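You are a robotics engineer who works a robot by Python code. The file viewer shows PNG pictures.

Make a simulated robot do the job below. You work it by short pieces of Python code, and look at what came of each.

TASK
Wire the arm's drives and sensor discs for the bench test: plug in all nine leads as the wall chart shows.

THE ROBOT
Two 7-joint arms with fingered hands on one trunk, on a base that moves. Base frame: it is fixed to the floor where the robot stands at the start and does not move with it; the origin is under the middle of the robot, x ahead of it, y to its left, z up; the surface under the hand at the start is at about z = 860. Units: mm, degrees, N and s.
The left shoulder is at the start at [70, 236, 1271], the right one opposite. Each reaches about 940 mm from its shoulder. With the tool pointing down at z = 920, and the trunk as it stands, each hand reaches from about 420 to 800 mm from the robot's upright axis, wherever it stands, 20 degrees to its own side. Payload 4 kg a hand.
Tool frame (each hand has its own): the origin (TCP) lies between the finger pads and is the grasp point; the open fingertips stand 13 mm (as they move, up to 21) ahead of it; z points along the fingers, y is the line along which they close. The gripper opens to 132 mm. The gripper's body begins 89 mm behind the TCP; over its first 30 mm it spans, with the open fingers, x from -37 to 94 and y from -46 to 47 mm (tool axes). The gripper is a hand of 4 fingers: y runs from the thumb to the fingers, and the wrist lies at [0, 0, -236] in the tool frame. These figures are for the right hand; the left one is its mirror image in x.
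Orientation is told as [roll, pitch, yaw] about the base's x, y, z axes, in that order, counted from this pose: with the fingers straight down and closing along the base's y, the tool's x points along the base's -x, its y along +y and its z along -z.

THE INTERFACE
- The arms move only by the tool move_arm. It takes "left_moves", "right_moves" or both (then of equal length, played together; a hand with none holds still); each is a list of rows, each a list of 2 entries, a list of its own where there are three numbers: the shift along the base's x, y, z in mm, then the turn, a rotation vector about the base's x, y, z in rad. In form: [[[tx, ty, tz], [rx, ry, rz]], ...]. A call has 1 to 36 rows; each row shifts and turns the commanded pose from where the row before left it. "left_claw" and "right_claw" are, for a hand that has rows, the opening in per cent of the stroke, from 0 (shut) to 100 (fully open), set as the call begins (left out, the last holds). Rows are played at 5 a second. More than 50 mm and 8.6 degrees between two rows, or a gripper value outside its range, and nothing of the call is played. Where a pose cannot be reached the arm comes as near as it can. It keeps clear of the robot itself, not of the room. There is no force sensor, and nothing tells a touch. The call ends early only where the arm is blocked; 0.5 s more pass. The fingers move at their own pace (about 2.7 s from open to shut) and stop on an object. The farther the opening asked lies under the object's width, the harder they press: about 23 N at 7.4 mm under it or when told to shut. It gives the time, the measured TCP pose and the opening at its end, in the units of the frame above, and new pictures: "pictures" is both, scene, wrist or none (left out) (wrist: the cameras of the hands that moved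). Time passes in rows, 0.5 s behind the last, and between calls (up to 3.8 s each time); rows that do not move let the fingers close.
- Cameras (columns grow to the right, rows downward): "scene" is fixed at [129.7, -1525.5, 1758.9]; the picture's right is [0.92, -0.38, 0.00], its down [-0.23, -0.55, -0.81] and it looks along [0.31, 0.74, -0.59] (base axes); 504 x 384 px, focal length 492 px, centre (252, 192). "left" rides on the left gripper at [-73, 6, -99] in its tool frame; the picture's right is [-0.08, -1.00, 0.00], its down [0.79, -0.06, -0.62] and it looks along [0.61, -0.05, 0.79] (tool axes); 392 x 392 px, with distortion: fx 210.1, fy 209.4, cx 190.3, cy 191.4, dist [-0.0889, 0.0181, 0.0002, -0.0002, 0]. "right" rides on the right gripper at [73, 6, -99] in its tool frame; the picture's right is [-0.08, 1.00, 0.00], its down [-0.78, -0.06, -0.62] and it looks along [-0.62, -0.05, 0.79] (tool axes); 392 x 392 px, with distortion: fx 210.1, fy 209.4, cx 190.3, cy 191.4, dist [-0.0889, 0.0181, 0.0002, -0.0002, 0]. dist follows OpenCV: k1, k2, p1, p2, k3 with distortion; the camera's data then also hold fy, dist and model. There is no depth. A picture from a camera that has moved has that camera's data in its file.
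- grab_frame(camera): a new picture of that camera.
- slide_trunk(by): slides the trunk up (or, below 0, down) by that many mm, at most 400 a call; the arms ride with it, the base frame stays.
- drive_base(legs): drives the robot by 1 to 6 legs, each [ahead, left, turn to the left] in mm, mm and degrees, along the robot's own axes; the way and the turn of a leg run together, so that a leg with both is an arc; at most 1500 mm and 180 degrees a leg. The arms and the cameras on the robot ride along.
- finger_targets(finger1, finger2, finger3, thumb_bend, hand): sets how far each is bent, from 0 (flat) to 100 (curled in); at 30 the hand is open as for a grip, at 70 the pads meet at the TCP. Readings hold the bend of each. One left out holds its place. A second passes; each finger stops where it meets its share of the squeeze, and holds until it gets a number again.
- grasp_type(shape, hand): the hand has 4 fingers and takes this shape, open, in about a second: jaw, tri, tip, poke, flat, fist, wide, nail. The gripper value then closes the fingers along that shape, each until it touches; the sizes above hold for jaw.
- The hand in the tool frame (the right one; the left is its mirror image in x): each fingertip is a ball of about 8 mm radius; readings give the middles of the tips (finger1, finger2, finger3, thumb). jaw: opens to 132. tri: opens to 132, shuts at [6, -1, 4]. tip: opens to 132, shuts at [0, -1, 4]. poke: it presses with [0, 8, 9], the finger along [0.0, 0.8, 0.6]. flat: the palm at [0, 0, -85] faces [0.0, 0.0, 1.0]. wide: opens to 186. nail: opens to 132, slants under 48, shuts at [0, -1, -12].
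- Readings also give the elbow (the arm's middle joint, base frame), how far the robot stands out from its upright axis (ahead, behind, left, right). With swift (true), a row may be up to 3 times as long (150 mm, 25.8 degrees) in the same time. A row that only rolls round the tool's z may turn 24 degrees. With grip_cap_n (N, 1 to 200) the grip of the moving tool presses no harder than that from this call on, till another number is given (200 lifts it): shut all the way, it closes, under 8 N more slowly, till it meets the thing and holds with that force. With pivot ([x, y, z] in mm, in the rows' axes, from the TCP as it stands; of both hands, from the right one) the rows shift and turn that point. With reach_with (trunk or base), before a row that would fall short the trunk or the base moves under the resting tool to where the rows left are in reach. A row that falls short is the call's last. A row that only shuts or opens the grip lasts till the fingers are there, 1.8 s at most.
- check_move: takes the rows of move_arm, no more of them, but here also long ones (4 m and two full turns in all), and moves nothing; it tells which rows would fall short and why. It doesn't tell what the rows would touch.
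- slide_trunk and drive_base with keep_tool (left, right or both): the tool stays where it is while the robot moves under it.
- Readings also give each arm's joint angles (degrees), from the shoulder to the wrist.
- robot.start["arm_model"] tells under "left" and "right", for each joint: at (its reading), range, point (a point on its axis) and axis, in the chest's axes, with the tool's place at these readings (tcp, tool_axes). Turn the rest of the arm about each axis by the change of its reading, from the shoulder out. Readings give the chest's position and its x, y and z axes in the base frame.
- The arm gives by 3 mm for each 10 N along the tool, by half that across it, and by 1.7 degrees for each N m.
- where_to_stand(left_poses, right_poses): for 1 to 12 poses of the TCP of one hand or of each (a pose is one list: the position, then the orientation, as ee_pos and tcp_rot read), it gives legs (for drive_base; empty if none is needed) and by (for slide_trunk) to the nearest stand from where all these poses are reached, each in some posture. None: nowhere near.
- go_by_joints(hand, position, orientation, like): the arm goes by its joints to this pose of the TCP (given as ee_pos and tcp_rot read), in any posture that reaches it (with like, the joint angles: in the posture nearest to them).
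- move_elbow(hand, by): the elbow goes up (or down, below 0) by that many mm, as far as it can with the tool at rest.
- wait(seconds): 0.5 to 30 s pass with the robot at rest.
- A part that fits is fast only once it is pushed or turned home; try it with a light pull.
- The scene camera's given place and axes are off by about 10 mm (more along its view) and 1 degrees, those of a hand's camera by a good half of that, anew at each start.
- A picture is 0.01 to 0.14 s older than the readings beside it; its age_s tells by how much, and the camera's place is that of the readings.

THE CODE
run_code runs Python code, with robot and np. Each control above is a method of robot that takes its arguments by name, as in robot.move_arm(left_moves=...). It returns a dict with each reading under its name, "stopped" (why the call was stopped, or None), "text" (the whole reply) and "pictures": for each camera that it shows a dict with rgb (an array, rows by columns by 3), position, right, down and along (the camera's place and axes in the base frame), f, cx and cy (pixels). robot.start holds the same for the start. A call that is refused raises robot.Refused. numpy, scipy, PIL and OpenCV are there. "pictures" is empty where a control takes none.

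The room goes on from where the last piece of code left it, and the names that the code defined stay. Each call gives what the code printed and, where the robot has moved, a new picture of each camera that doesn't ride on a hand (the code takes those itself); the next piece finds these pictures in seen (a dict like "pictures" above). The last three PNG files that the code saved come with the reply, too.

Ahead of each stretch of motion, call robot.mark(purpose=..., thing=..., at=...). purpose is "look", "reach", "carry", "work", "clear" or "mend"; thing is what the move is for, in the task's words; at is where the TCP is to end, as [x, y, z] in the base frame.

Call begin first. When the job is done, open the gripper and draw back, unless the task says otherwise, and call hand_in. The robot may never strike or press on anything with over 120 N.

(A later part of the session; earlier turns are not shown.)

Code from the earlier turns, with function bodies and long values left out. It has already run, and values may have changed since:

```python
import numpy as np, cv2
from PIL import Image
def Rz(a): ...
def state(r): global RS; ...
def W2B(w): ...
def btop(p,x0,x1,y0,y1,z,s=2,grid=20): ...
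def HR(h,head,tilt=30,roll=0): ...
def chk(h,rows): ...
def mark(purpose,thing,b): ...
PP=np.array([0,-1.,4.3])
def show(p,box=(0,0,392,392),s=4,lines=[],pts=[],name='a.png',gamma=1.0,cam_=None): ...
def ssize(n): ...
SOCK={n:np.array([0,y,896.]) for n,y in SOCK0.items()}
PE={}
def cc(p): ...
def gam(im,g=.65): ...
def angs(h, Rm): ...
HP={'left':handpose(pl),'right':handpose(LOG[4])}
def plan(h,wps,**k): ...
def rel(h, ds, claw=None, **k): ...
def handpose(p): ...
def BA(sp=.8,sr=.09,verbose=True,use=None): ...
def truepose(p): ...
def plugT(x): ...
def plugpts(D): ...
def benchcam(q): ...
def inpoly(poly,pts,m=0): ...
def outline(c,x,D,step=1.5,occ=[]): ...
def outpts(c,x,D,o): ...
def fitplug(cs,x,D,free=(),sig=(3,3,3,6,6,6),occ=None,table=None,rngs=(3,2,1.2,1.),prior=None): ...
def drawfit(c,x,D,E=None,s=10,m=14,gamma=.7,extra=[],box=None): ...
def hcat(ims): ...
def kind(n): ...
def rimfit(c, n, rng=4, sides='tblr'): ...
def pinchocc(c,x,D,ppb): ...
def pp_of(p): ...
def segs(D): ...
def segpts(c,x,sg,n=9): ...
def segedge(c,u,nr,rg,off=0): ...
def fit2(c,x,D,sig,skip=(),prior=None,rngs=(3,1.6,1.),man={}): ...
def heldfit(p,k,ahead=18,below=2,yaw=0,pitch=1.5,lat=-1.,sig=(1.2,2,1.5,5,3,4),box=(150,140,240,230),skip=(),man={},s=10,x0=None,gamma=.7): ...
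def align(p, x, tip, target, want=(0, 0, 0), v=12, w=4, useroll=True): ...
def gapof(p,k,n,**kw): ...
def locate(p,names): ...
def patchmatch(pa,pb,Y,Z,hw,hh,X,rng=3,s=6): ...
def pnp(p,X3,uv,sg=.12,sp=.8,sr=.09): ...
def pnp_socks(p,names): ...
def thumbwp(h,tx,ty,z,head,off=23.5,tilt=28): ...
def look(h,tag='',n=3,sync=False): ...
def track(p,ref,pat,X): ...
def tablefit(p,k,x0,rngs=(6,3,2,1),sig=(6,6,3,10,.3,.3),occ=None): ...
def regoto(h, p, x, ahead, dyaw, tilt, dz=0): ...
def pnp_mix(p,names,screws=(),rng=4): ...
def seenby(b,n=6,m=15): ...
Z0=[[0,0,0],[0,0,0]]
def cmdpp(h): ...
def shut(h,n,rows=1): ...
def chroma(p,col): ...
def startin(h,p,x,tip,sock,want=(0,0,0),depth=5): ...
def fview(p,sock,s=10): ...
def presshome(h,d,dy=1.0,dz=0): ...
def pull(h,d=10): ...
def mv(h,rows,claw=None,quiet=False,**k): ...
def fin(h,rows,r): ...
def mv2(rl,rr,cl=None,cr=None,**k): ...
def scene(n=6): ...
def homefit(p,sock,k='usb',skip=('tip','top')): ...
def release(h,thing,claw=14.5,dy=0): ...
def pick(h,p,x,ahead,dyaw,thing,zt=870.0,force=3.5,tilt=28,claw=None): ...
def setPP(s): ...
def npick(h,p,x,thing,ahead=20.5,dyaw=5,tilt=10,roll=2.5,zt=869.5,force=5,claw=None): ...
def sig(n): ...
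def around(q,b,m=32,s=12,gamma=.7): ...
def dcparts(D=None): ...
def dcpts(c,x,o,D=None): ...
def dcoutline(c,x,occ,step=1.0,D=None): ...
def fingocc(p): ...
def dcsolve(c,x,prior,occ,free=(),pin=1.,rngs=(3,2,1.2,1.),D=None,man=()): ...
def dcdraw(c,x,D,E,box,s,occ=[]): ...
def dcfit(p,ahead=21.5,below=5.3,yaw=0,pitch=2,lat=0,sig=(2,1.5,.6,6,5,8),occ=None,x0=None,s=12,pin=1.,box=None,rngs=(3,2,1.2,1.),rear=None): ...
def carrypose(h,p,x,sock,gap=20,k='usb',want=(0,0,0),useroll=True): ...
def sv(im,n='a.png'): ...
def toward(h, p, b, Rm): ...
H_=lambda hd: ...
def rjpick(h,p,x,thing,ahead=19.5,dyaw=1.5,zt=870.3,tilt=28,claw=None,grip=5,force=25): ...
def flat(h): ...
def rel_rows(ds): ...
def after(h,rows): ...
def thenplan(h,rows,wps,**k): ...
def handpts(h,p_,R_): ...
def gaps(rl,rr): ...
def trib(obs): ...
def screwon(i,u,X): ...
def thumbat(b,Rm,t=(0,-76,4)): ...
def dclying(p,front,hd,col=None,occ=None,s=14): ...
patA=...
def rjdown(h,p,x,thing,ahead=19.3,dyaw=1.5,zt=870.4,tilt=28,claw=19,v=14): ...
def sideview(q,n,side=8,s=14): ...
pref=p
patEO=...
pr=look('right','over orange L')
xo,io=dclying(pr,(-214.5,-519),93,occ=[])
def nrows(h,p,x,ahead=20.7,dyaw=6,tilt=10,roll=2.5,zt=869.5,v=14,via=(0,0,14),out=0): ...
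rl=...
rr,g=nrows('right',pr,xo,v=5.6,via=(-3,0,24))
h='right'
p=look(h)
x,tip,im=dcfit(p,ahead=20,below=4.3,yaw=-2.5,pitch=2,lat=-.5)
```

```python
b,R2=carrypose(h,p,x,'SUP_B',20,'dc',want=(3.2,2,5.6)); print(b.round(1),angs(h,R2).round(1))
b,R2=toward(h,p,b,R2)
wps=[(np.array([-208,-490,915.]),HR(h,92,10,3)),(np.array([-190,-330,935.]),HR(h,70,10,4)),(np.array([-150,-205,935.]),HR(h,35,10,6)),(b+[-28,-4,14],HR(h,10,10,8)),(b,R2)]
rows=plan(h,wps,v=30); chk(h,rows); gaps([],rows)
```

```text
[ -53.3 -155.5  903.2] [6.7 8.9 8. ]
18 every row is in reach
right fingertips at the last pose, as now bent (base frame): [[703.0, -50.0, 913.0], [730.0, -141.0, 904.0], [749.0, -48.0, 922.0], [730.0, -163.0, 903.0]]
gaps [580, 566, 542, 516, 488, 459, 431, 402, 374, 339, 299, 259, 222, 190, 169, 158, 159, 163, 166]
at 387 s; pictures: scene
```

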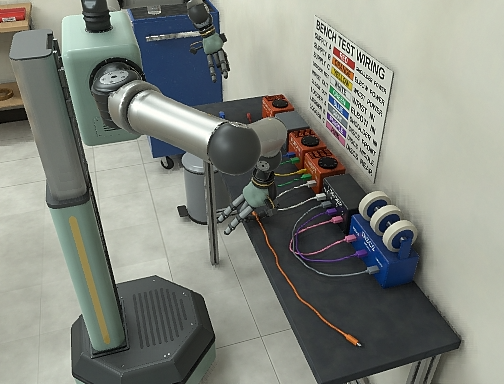

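```python
mark('carry','orange lead plug to SUPPLY B',b)
mv(h,rows)
p=look(h)
x,tip,im=dcfit(p,ahead=21,below=4.2,yaw=-3.4,pitch=2,lat=.3)
sv(hcat([im,show(p,(0,0,392,392),3,name=None,gamma=.7)]))
```

```text
right t 391.1 w 102.5 [1.0, 74.0, 1.0, 90.0] cmd [ -52.6 -154.4  903.6] read [ -53.4 -155.9  903.5] q [89.0, -2.0, -102.0, 76.0, -68.0, -4.0, 72.0]
  pic 178 pp [ -53.93 -156.19  903.45] ang [6.53 8.74 7.88]
 plug [ -33.21 -154.    900.71    3.31    2.95] sd [0.66 0.13 0.46 0.31 0.83] | ahead,lat,up [20.64  0.99 -3.81] yaw -3.2 tip [ -24.54 -153.5   901.16]
at 391 s; pictures: scene, a.png
```

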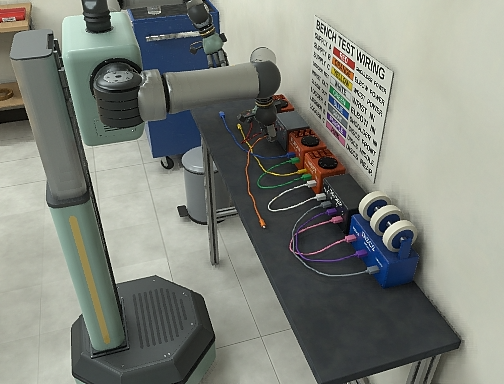

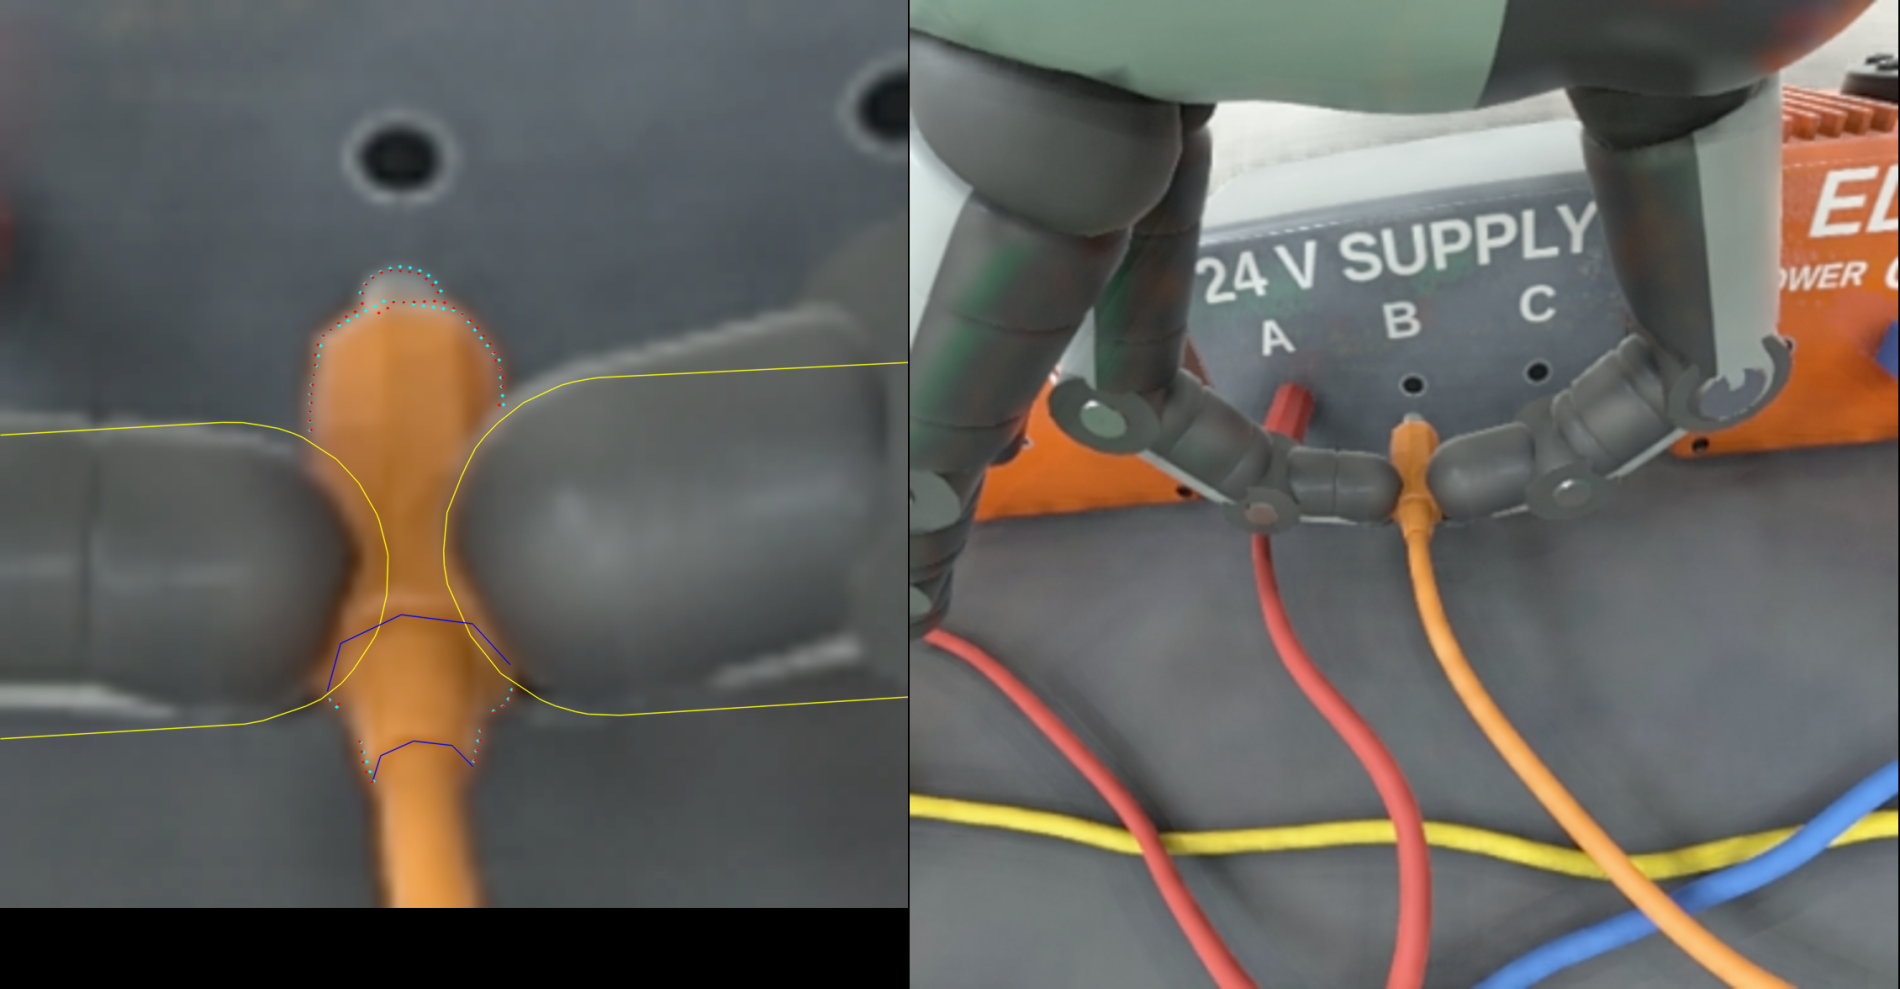

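```python
r=pnp_mix(p,['SUP_B','SUP_C'])
print(PE.get(p['i']), pp_of(p))
x,tip,im=dcfit(p,ahead=21,below=4.2,yaw=-3.3,pitch=2,lat=.7)
sv(hcat([im,fview(p,'SUP_B',12)]))
```

```text
  pnp {'SUP_B': [-0.15, -0.07], 'SUP_C': [0.14, 0.12]} sd [0.64 0.15 0.39] pp [ -52.47 -156.31  904.06]
[ 1.44649511 -0.2400665   0.60715299 -0.01796547 -0.00275942  0.01207153] [ -52.47010706 -156.31284306  904.05849635]
 plug [ -31.77 -154.11  901.33    3.33    2.94] sd [0.67 0.13 0.46 0.32 0.84] | ahead,lat,up [20.63  0.99 -3.79] yaw -3.2 tip [ -23.09 -153.61  901.78]
at 391 s; pictures: a.png
```

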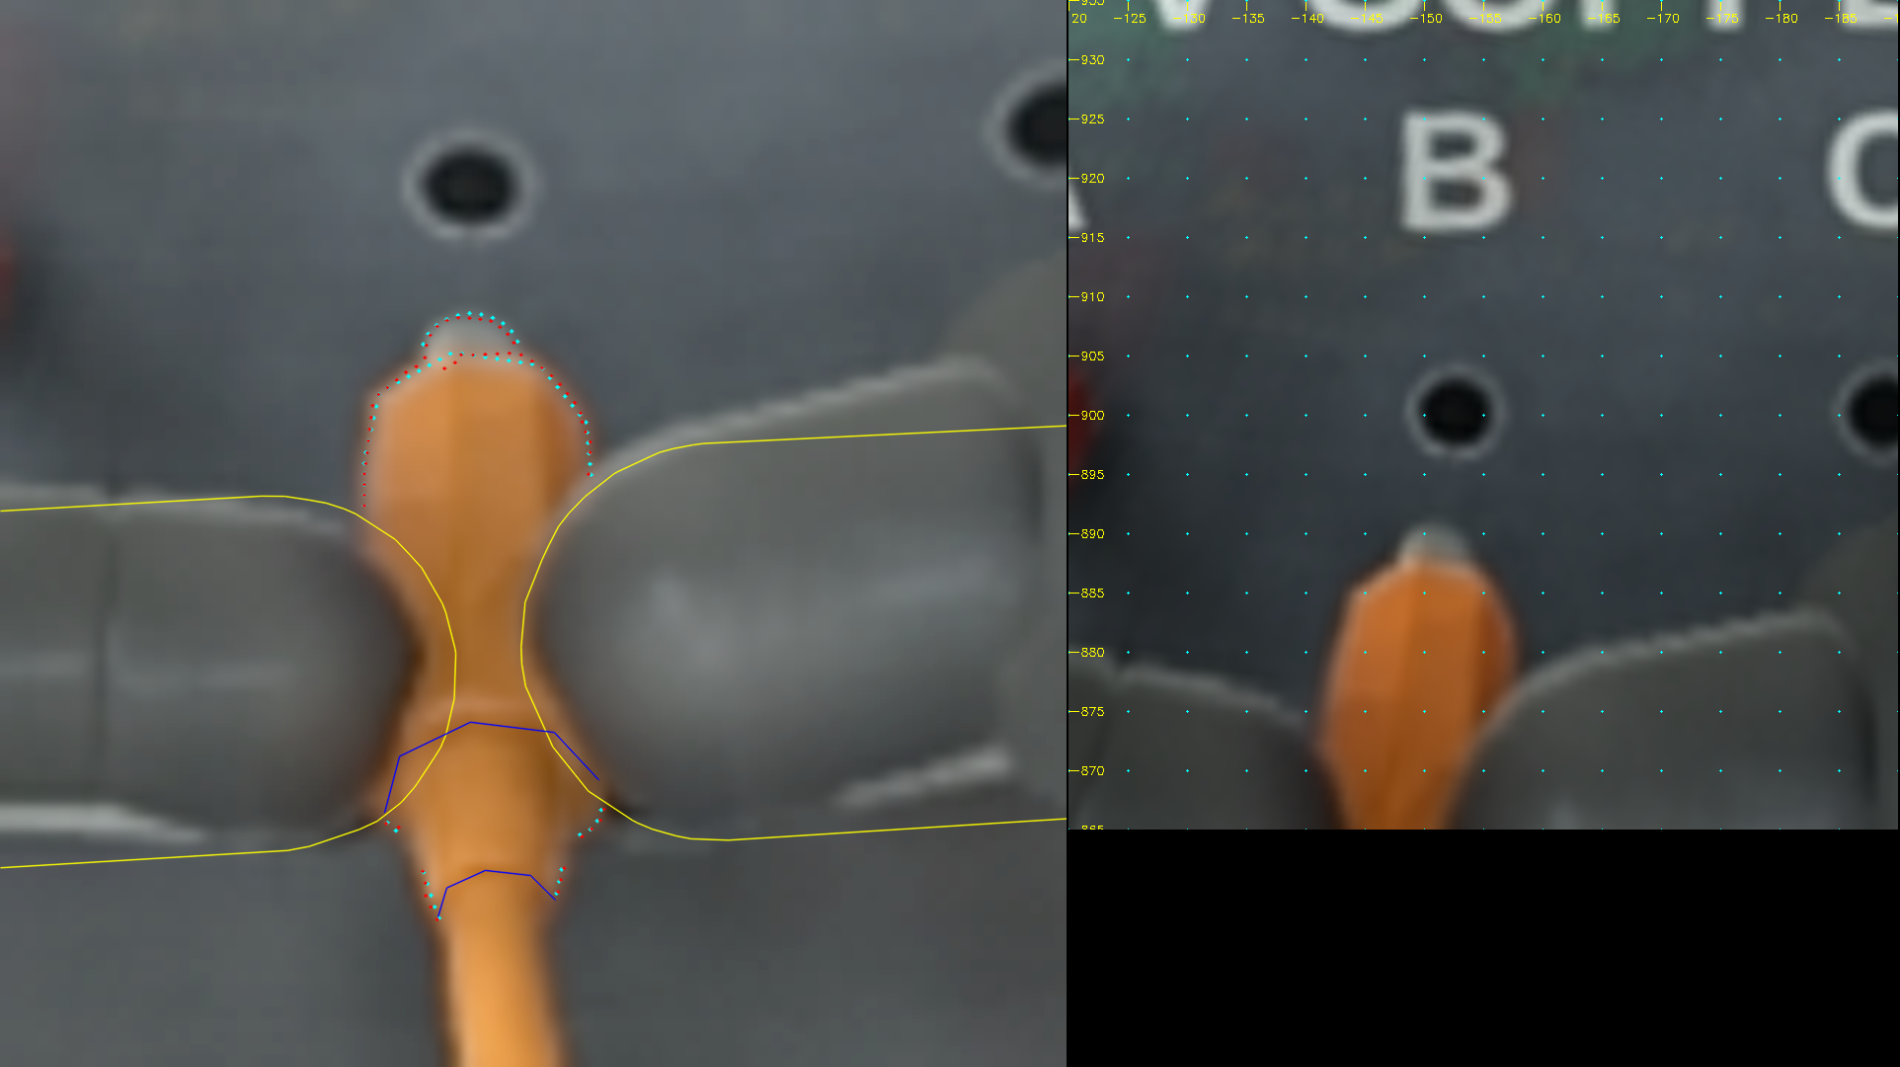

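```python
x,tip,im=dcfit(p,ahead=21,below=4.3,yaw=-3.3,pitch=2,lat=.7,sig=(2,1.5,.25,6,3,8))
pref=p
mark('work','orange lead plug into SUPPLY B',SOCK['SUP_B']+[-25,-2,3])
startin(h,p,x,tip,'SUP_B',want=(3.2,2,0),depth=4)
p=look(h); print(patA)
pat=[(-153,921,7,7),(-189,921,7,7),(-117,921,7,7),(-188.8,900.2,6,6),(-150,938,10,7),(-175,938,10,7),(-125,938,10,7)]
track(p,pref,pat,-3.57)
x2,tip2,im=dcfit(p,ahead=21,below=4.3,yaw=-3.3,pitch=2,lat=.7,sig=(2,1.5,.25,6,3,8),pin=0)
sv(hcat([im,fview(p,'SUP_B',12)]))
```

```text
plug [ -31.37 -154.06  901.06    3.3     3.31] sd [0.34 0.11 0.26 0.31 0.61] | ahead,lat,up [20.99  1.04 -4.22] yaw -3.2 tip [ -22.7  -153.56  901.56]
 tip shift [15.13  0.75 -1.36] turn [-0.07  1.31 -0.1 ]
right t 393.0 w 102.5 [1.0, 74.0, 1.0, 90.0] cmd [ -29.4 -153.6  903. ] read [ -32.8 -153.9  904.2] q [89.0, -4.0, -103.0, 68.0, -67.0, -0.0, 67.0]
  pic 179 pp [ -32.89 -154.69  903.29] ang [6.53 7.72 8.19]
[(-116.8, 920.5, 7, 7), (-152.8, 920.5, 7, 7), (-112, 940, 11, 9), (-138, 940, 14, 9), (-152.8, 900.2, 6, 6), (-205, 867.8, 5, 5), (-240.7, 867.8, 5, 5)]
  tracked 6 rms 0.06 pp [ -30.9  -155.38  903.54]
 plug [ -10.08 -153.21  900.77    2.92    4.17] sd [0.34 0.12 0.3  0.34 0.84] | ahead,lat,up [20.65  1.11 -4.28] yaw -3.6 tip [  -1.42 -152.77  901.4 ]
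at 393 s; pictures: scene, a.png
```

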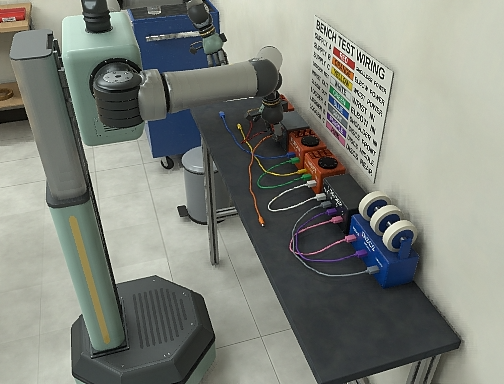

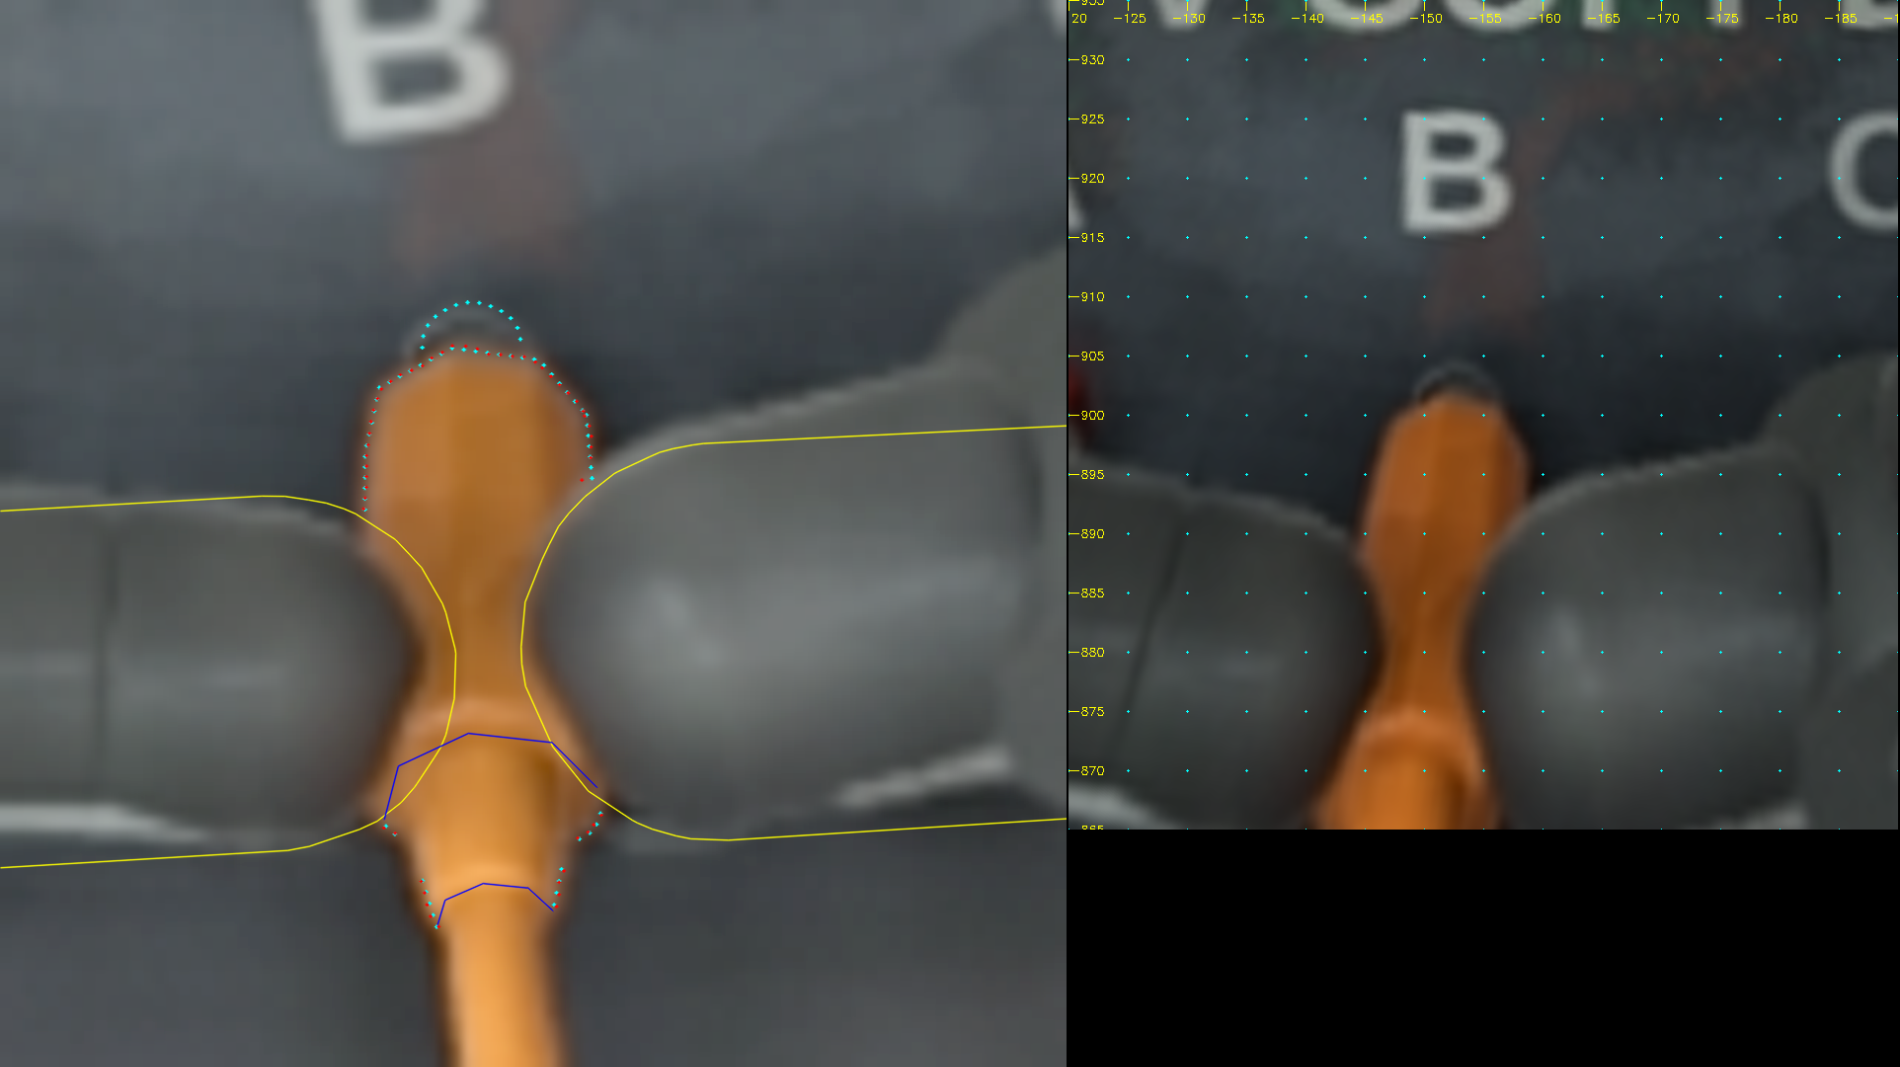

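```python
rel(h,[(2.1,-.2,.3,0,0,.4)]*3+[(1.5,0,.5),(1.5,0,-1),(1.2,0,.5),(1,0,0),(0,0,0)])
p=look(h); track(p,pref,pat,-3.57)
x2,tip2,im=dcfit(p,x0=[-4.5,-152.8,900.2,2,3,0],sig=(2,1.5,.25,6,3,8),pin=0)
sv(hcat([im,fview(p,'SUP_B',12)]))
```

```text
right t 394.6 w 102.7 [1.0, 74.0, 1.0, 90.0] cmd [ -17.8 -154.2  903.9] read [ -24.9 -152.7  903.1] q [89.0, -5.0, -103.0, 65.0, -67.0, 1.0, 64.0]
  pic 180 pp [ -25.21 -153.74  902.63] ang [7.78 7.64 7.78]
  tracked 6 rms 0.05 pp [ -24.23 -154.74  904.11]
 plug [  -3.8  -152.91  900.41    1.6     3.5 ] sd [0.32 0.12 0.29 0.35 0.84] | ahead,lat,up [20.21  1.26 -4.94] yaw -6.1 tip [   4.88 -152.67  900.94]
at 395 s; pictures: scene, a.png
```

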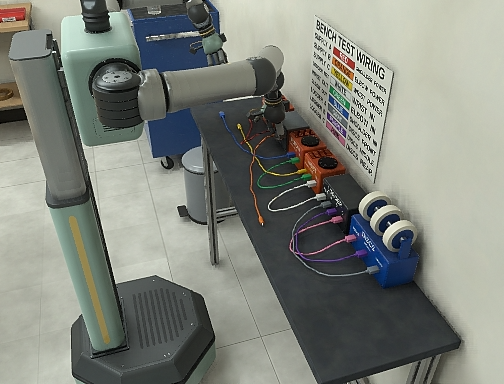

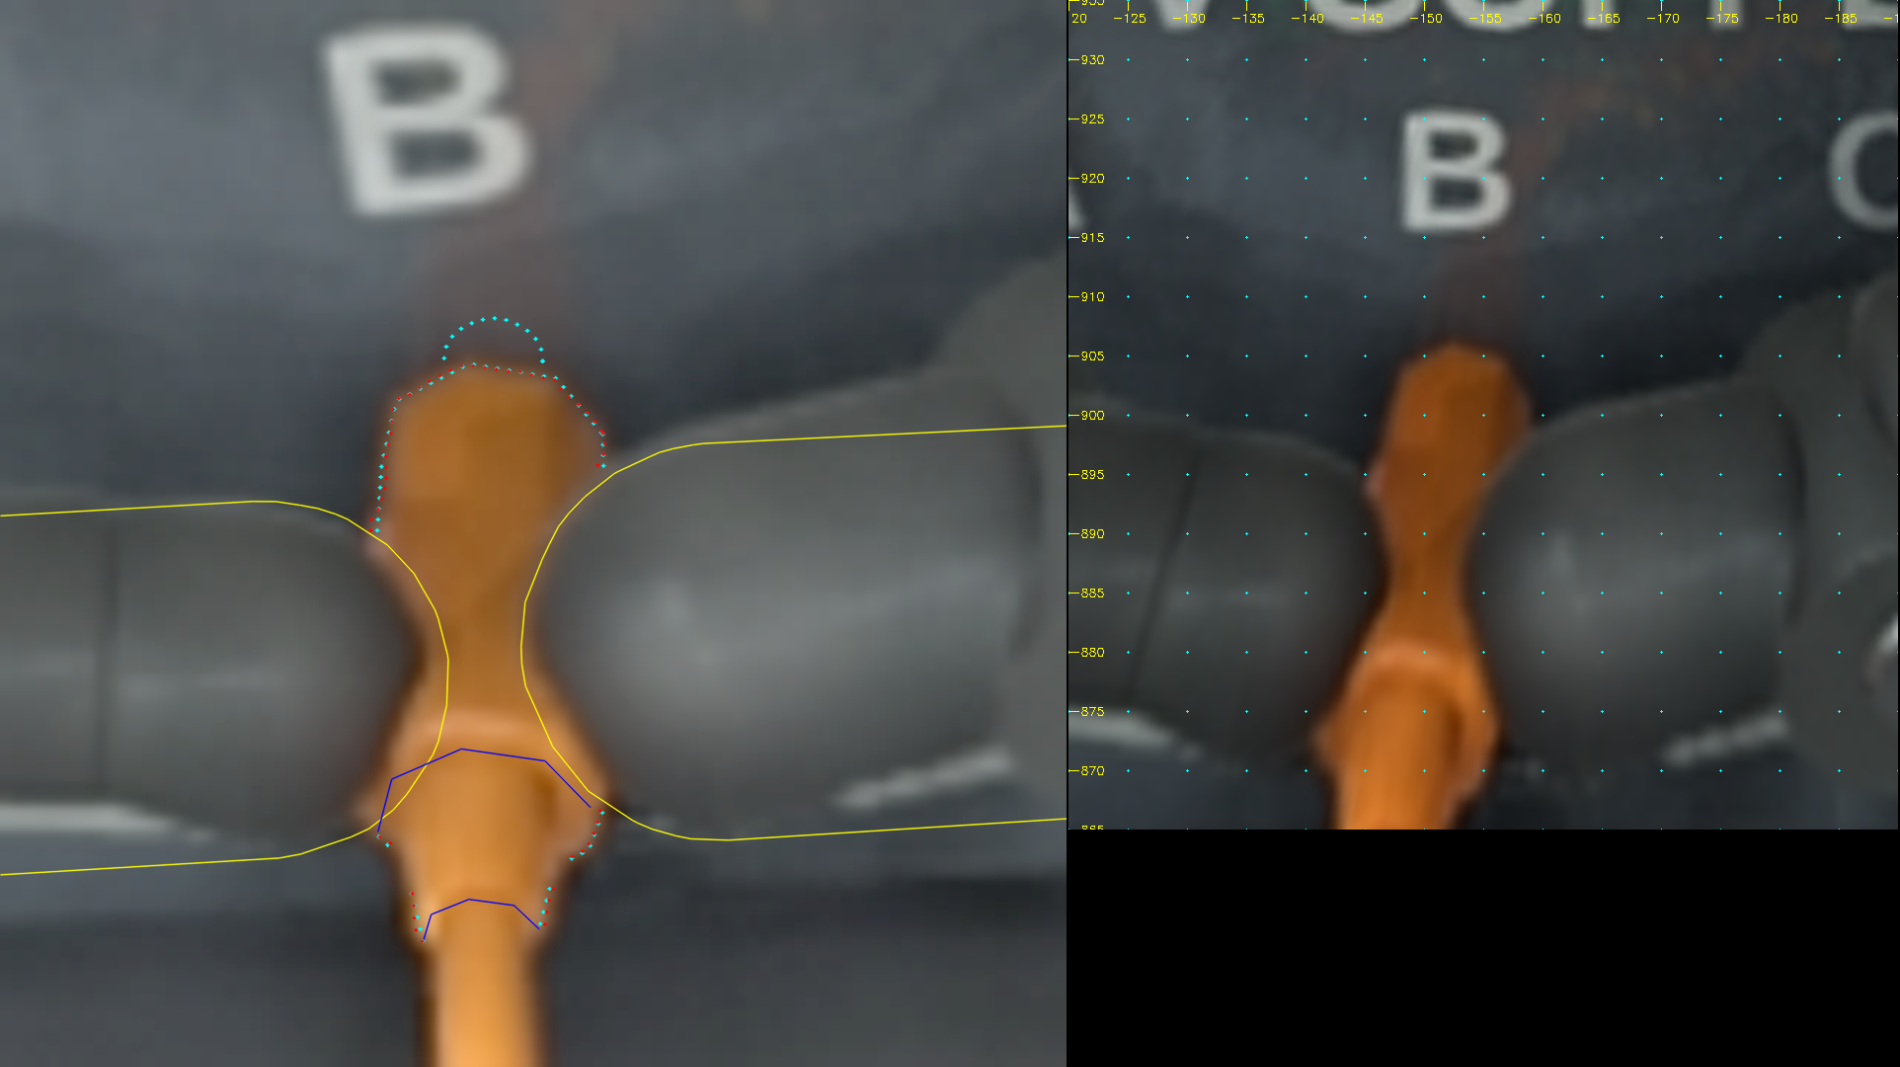

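```python
mark('work','light pull on the orange plug in SUPPLY B',cmdpp(h)+[-11,0,0])
pull(h,11)
p=look(h); track(p,pref,pat,-3.57)
x2,tip2,im=dcfit(p,x0=[-4.,-152.8,900.2,2,3,0],sig=(2,1.5,.25,6,3,8),pin=0)
sv(hcat([im,fview(p,'SUP_B',12)]))
q=scene()
```

```text
right t 395.5 w 102.7 [1.0, 74.0, 1.0, 90.0] cmd [ -28.8 -153.2  903.9] read [ -26.4 -154.9  904.2] q [89.0, -4.0, -103.0, 67.0, -67.0, -0.0, 65.0]
  pic 181 pp [ -26.43 -154.65  903.08] ang [7.48 7.96 7.89]
  tracked 6 rms 0.07 pp [ -25.33 -154.86  904.05]
 plug [  -4.07 -152.83  900.43    2.21    3.62] sd [0.38 0.13 0.33 0.36 0.93] | ahead,lat,up [21.05  1.21 -4.96] yaw -5.2 tip [   4.61 -152.5   900.98]
at 396 s; pictures: scene, a.png
```

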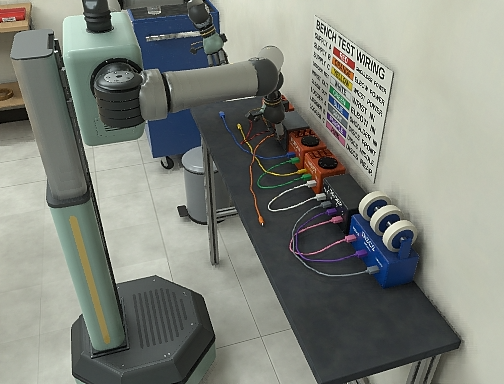

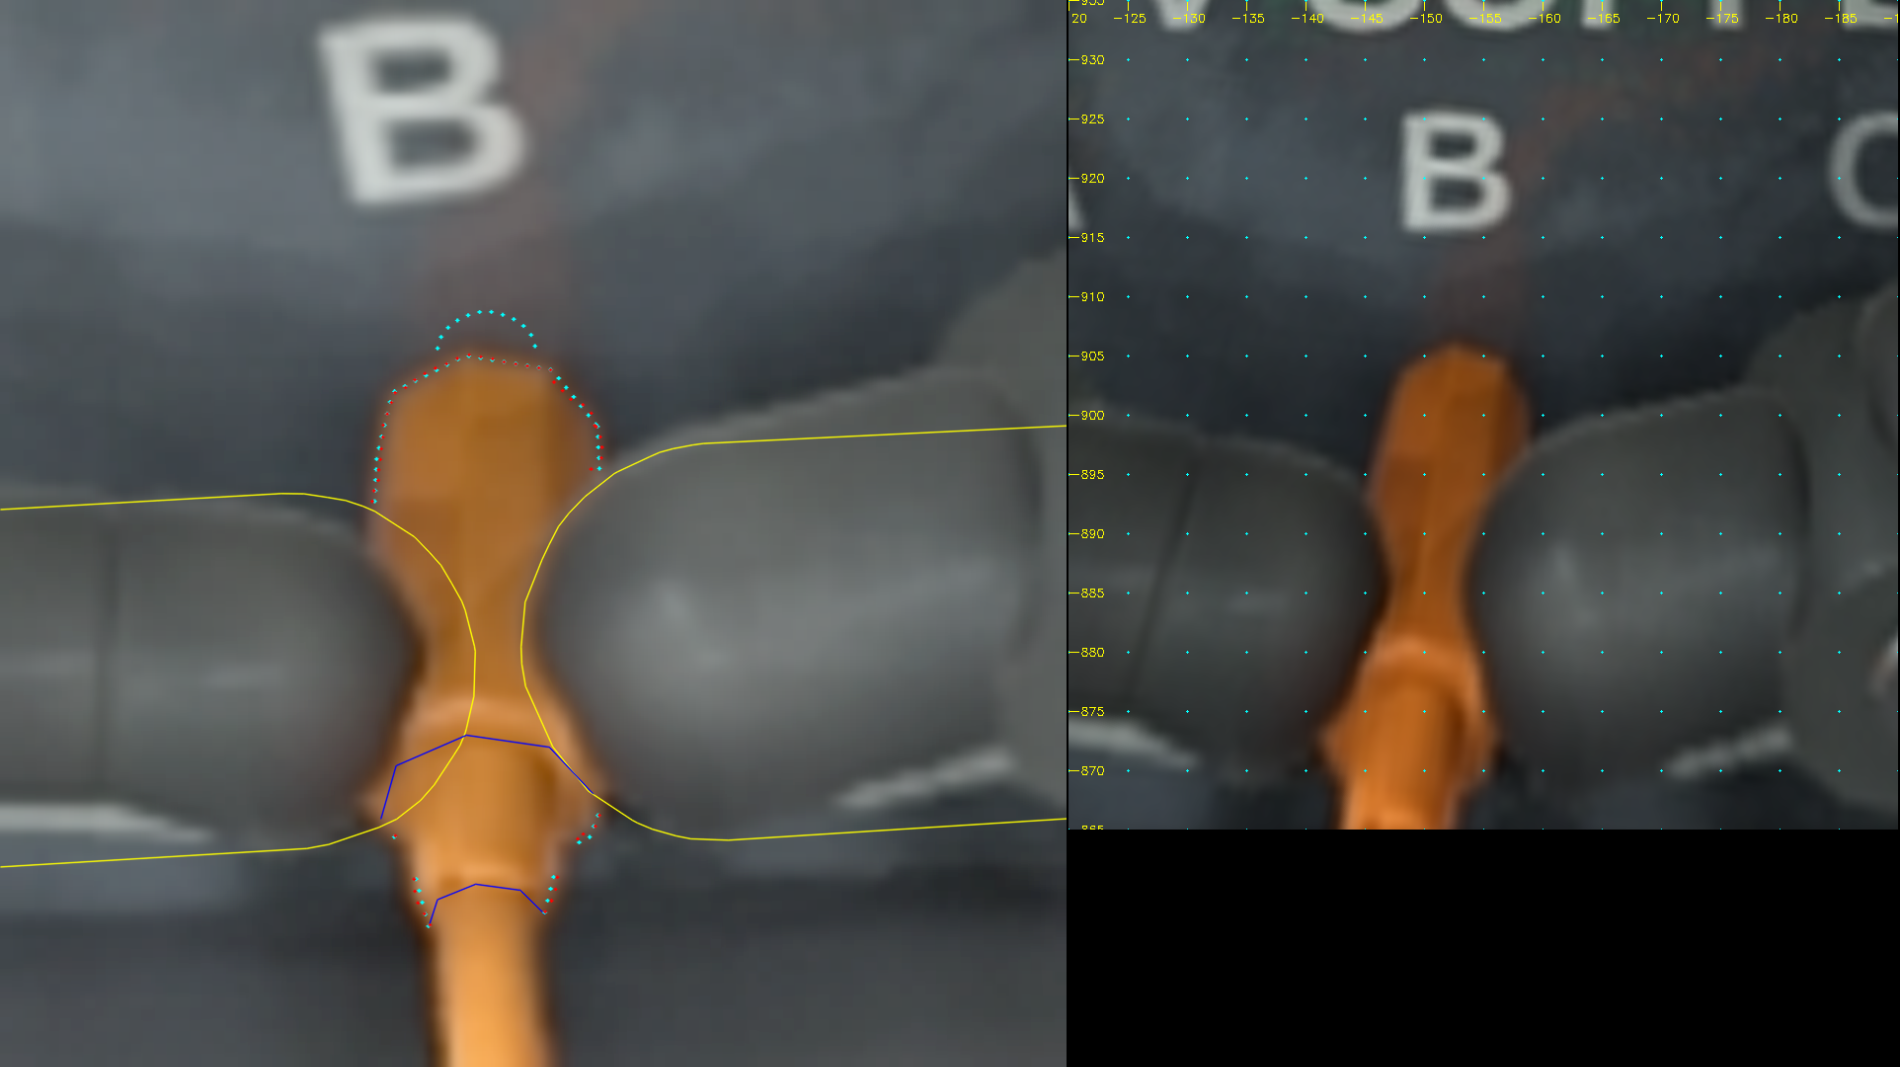

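```python
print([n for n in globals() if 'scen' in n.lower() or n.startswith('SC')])
q=scene(8)
try:
    im=btop(q,-280,40,-700,240,866,s=2)
    sv(gam(im,.75))
except Exception as e: print(e)
pl=look('left'); sv(show(pl,(0,0,392,392),3,name=None,gamma=.7),'b.png')
```

```text
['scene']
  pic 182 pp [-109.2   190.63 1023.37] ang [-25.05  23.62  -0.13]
at 396 s; pictures: a.png, b.png
```

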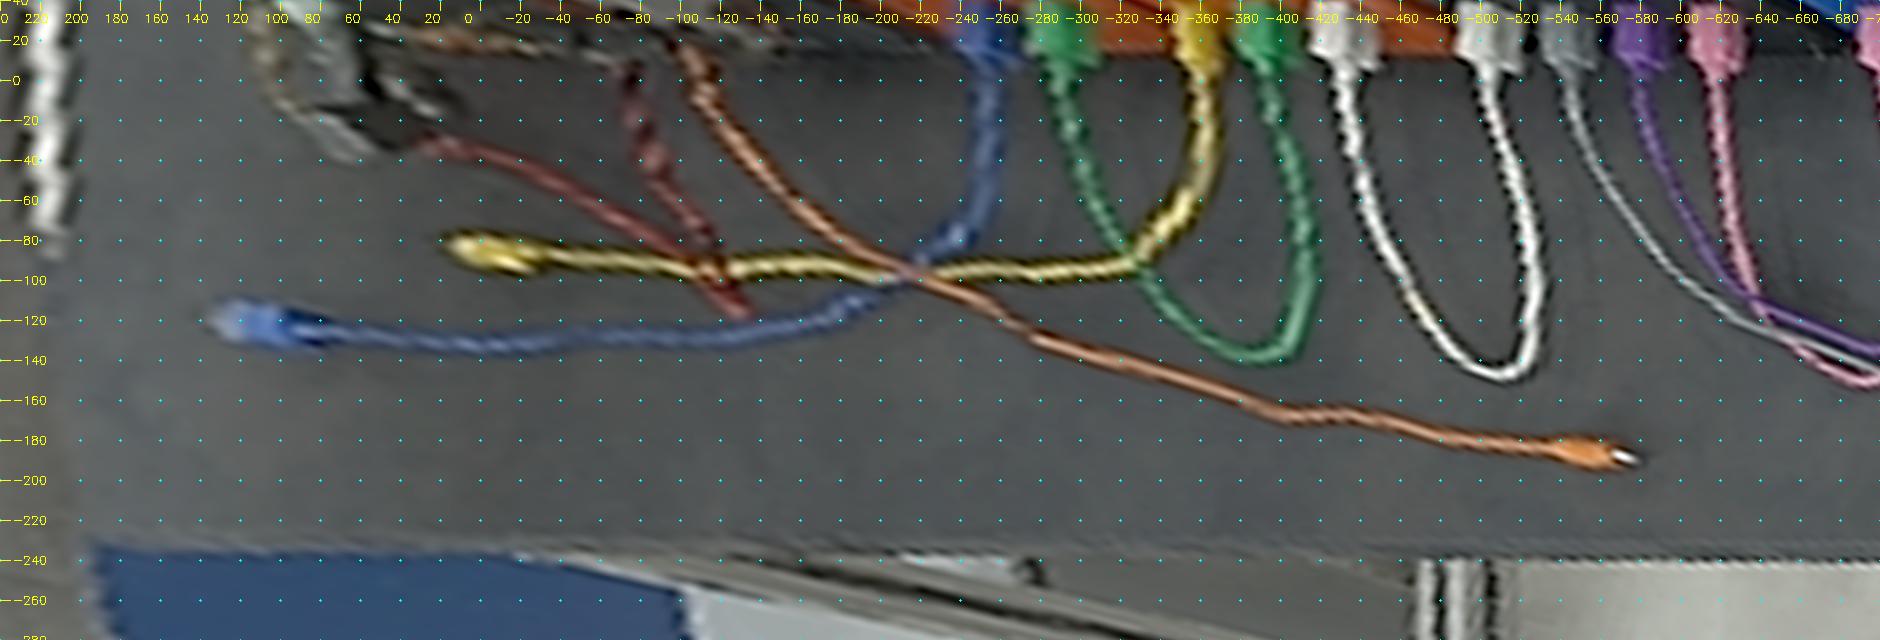

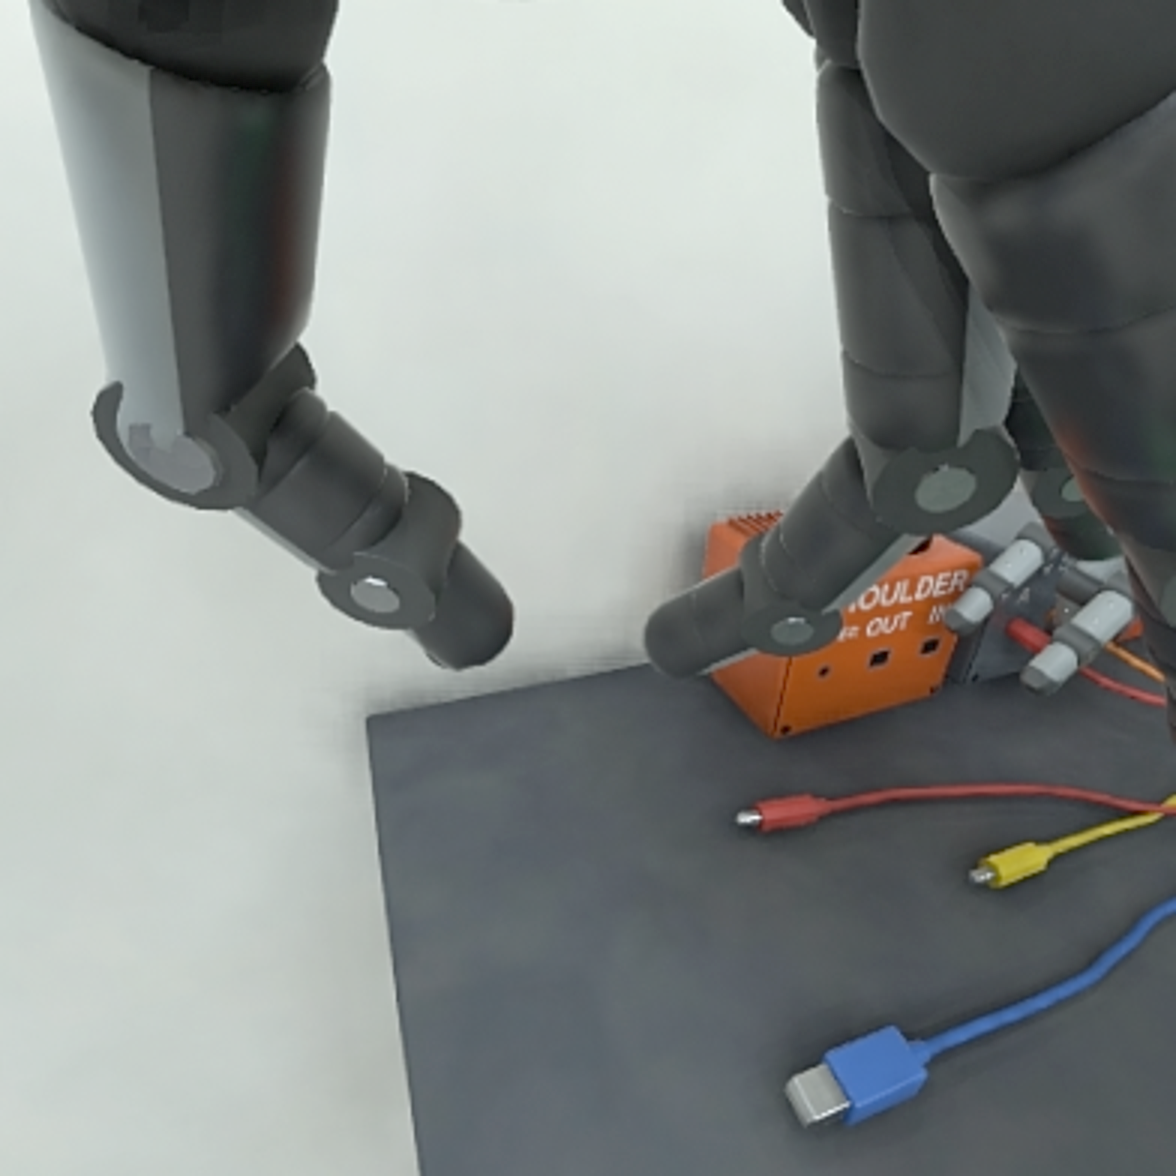

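```python
sv(gam(btop(cc(pl),-180,20,-80,190,866.5,s=6,grid=10),.75))
xy,im=dclying(pl,(-103,11),88,occ=lambda uv:np.zeros(len(np.atleast_2d(uv)),bool)) if False else (None,None)
```

```text
at 396 s; pictures: a.png
```

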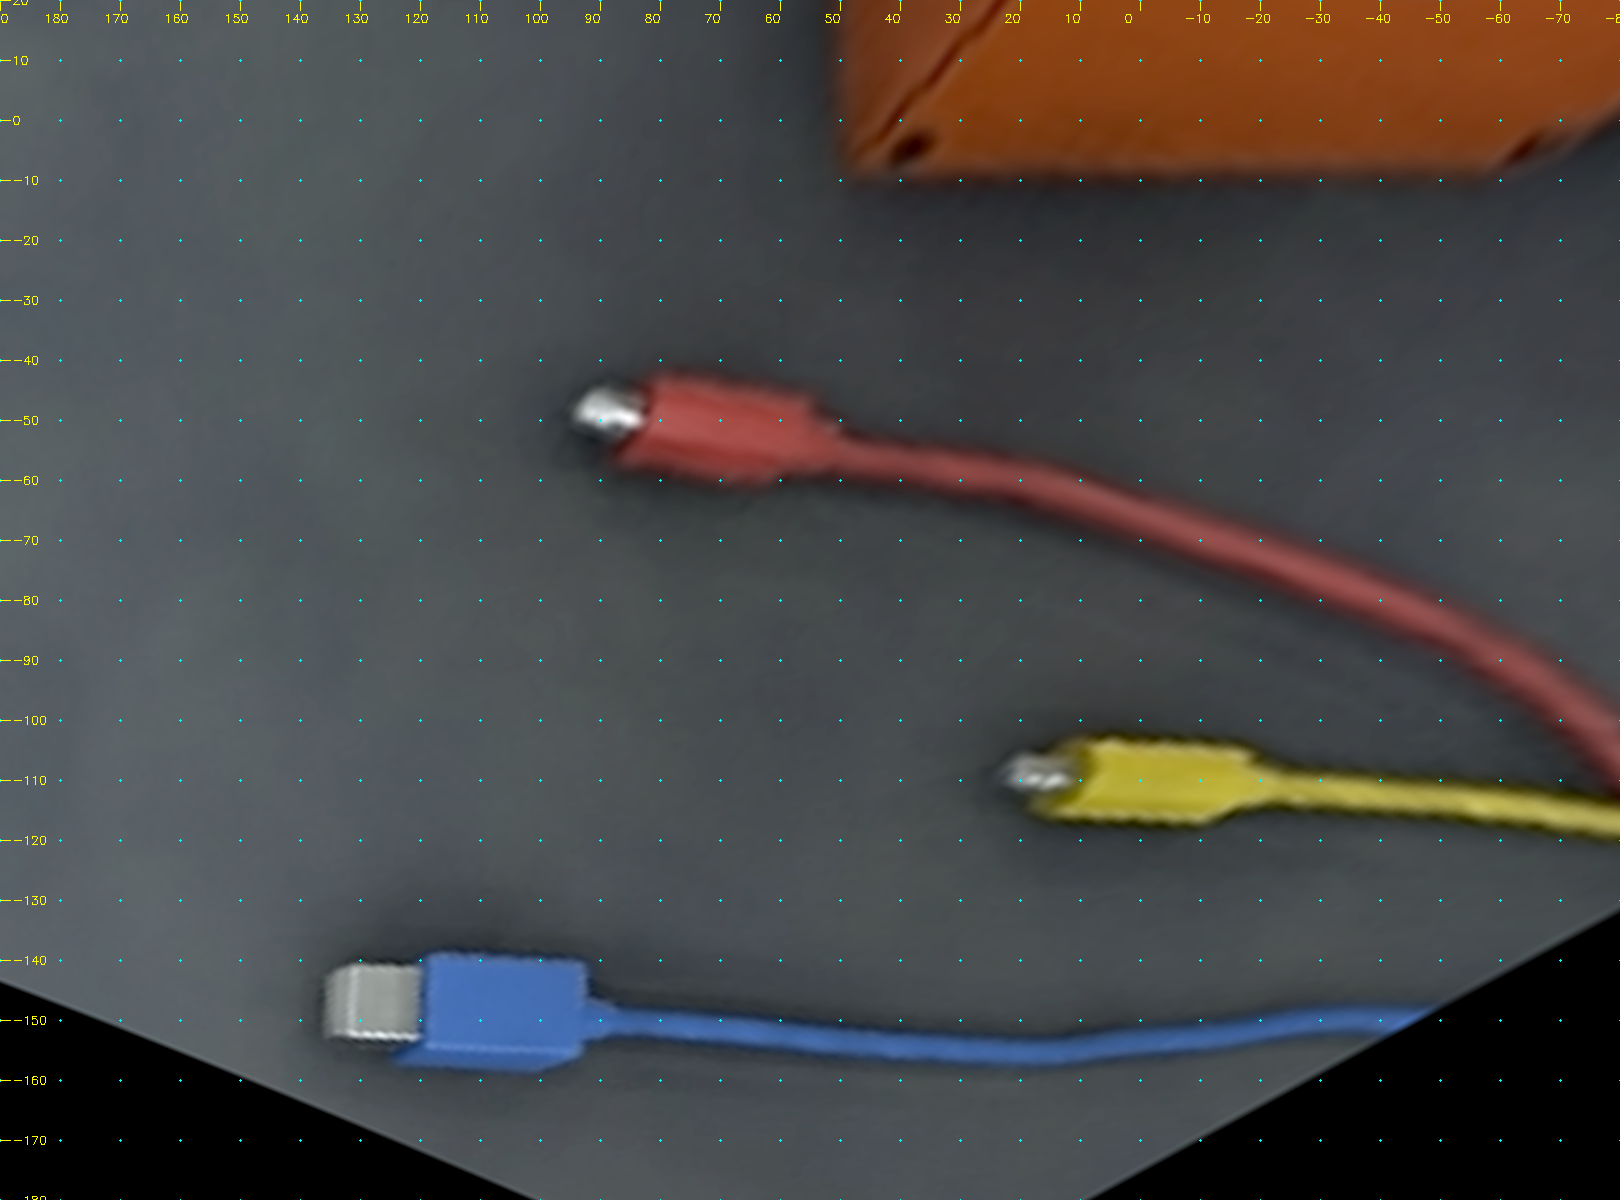

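```python
h='right'; setPP('nail')
rows=rel_rows([(2,0,0),(0,0,0),(0,0,2),(-2,0,9)])
g=np.array([-110.5,-20,900.])
rows=thenplan(h,rows,[(np.array([-55,-145,938.]),HR(h,18,10,6)),(np.array([-105,-85,940.]),HR(h,58,10,4)),(g,HR(h,93.5,10,2.5))],v=40)
chk(h,rows); gaps([],rows)
mark('clear','orange lead plug in SUPPLY B',[-55,-145,938])
mv(h,rows[:4],19)
mark('reach','yellow lead free plug',g)
mv(h,rows[4:],17)
p=look(h)
x,im=dclying(p,(-109.3,12),87.5)
sv(hcat([im,show(p,(0,0,392,392),3,name=None,gamma=.7)]))
```

```text
17 right hand would fall short: row 16, 17 (row 16: joint 2 at its end (1 is at the shoulder); short by 7.0 mm and 3.0 degrees; no clear posture reaches the last pose from here; it does with the base 100.0 mm ahead and 0.0 to the left; it does with the tool turned by [0.0, -15.0, -3.0] degrees about the base axes; with reach_with the robot looks for a place from which the rows are in reach)
right fingertips at the last pose, as now bent (base frame): [[579.0, -34.0, 901.0], [672.0, -12.0, 900.0], [579.0, 12.0, 910.0], [695.0, -13.0, 901.0]]
gaps [172, 173, 173, 171, 165, 155, 140, 125, 114, 108, 106, 107, 108, 100, 88, 77, 68, 65]
right t 396.8 w 21.8 [1.0, 68.0, 1.0, 50.0] cmd [ -28.8 -153.2  914.9] read [ -29.5 -154.   914.2] q [90.0, -4.0, -102.0, 68.0, -68.0, 0.0, 66.0]
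right t 400.2 w 23.8 [1.0, 69.0, 1.0, 52.0] cmd [-110.5  -20.   900. ] read [-110.8  -34.7  905.9] q [88.0, -22.0, -103.0, 53.0, -70.0, 10.0, -9.0]
clock: 400.2
left_ee_pos: [703.8, 194.7, 1013.0]
left_tcp_rot: [0.2, 23.7, 150.5]
left_grip_width: 25.7
left_shape: tip
left_bend: [1.0, 63.0, 2.0, 62.0]
left_fingertips: [[-22.7, 101.6, -11.7], [-0.1, 20.6, 4.8], [23.0, 100.1, -9.6], [0.1, -21.5, 3.1]]
left_joint angles: [109.1, 89.5, -103.1, 111.9, -71.7, 3.2, -1.6]
left_elbow: [324.9, 346.3, 1273.5]
right_ee_pos: [680.3, -23.6, 894.2]
right_tcp
Traceback (most recent call last):
  File "code244", line 9, in <module>
    mv(h,rows[4:],17)
    ~~^^^^^^^^^^^^^^^
  File "code103", line 8, in mv
    fin(h,rows,r); return r
    ~~~^^^^^^^^^^
  File "code103", line 14, in fin
    if np.linalg.norm(W2B(p_+R_@PP)-ppB(h))>14: HP[h]=pose(h); print(r['text'][:400]); raise RuntimeError('fell short')
                                                                                       ^^^^^^^^^^^^^^^^^^^^^^^^^^^^^^^^
RuntimeError: fell short
at 400 s; pictures: scene
```

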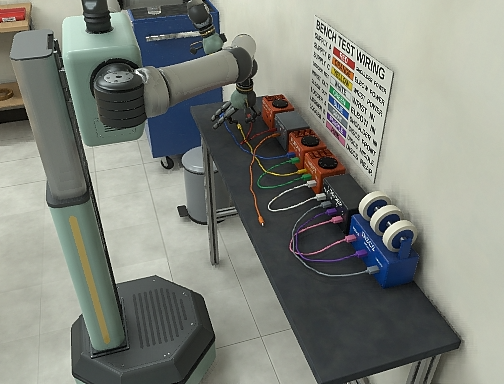

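```python
q=scene(6)
def floorpt(u,v,z=0):
    d=np.array(q['along'])+np.array(q['right'])*(u-q['cx'])/q['f']+np.array(q['down'])*(v-q['cy'])/q['f']
    o=np.array(q['position']); return W2B(o+d*(z-o[2])/d[2]).round(0)
for n,u in dict(bin_bottom=(197,223),bin_left=(186,216),pedal=(180,211),wheel=(167,168),leg=(214,264),base_corner=(214,325),base_c2=(195,296)).items(): print(n,floorpt(*u))
print({k:v for k,v in RS.items() if 'stand' in k or 'robot' in k or 'out' in k})
im=Image.fromarray(q['rgb']).crop((60,0,320,384)).resize((260*4,384*4),Image.BICUBIC); sv(np.array(im))
sv(gam(btop(q,-1000,100,-700,1100,0,s=.8,grid=100),.9),'b.png')
```

```text
bin_bottom [-185.  517.    0.]
bin_left [-230.  597.    0.]
pedal [-254.  652.    0.]
wheel [-246. 1118.    0.]
leg [-175.  177.   -0.]
base_corner [-270. -190.    0.]
base_c2 [-313.   -0.    0.]
{'right hand out of reach, approached as far as the arm can': 'row 12 (row 12: joint 2 at its end (1 is at the shoulder); short by 9.0 mm and 4.0 degrees)', "right joints allow a turn about the tool's z of": [190.0, -170.0], 'robot x, y, heading': [173.4, -223.2, -4.6], 'stands out': [564.0, 288.0, 652.0, 307.0]}
at 400 s; pictures: a.png, b.png
```

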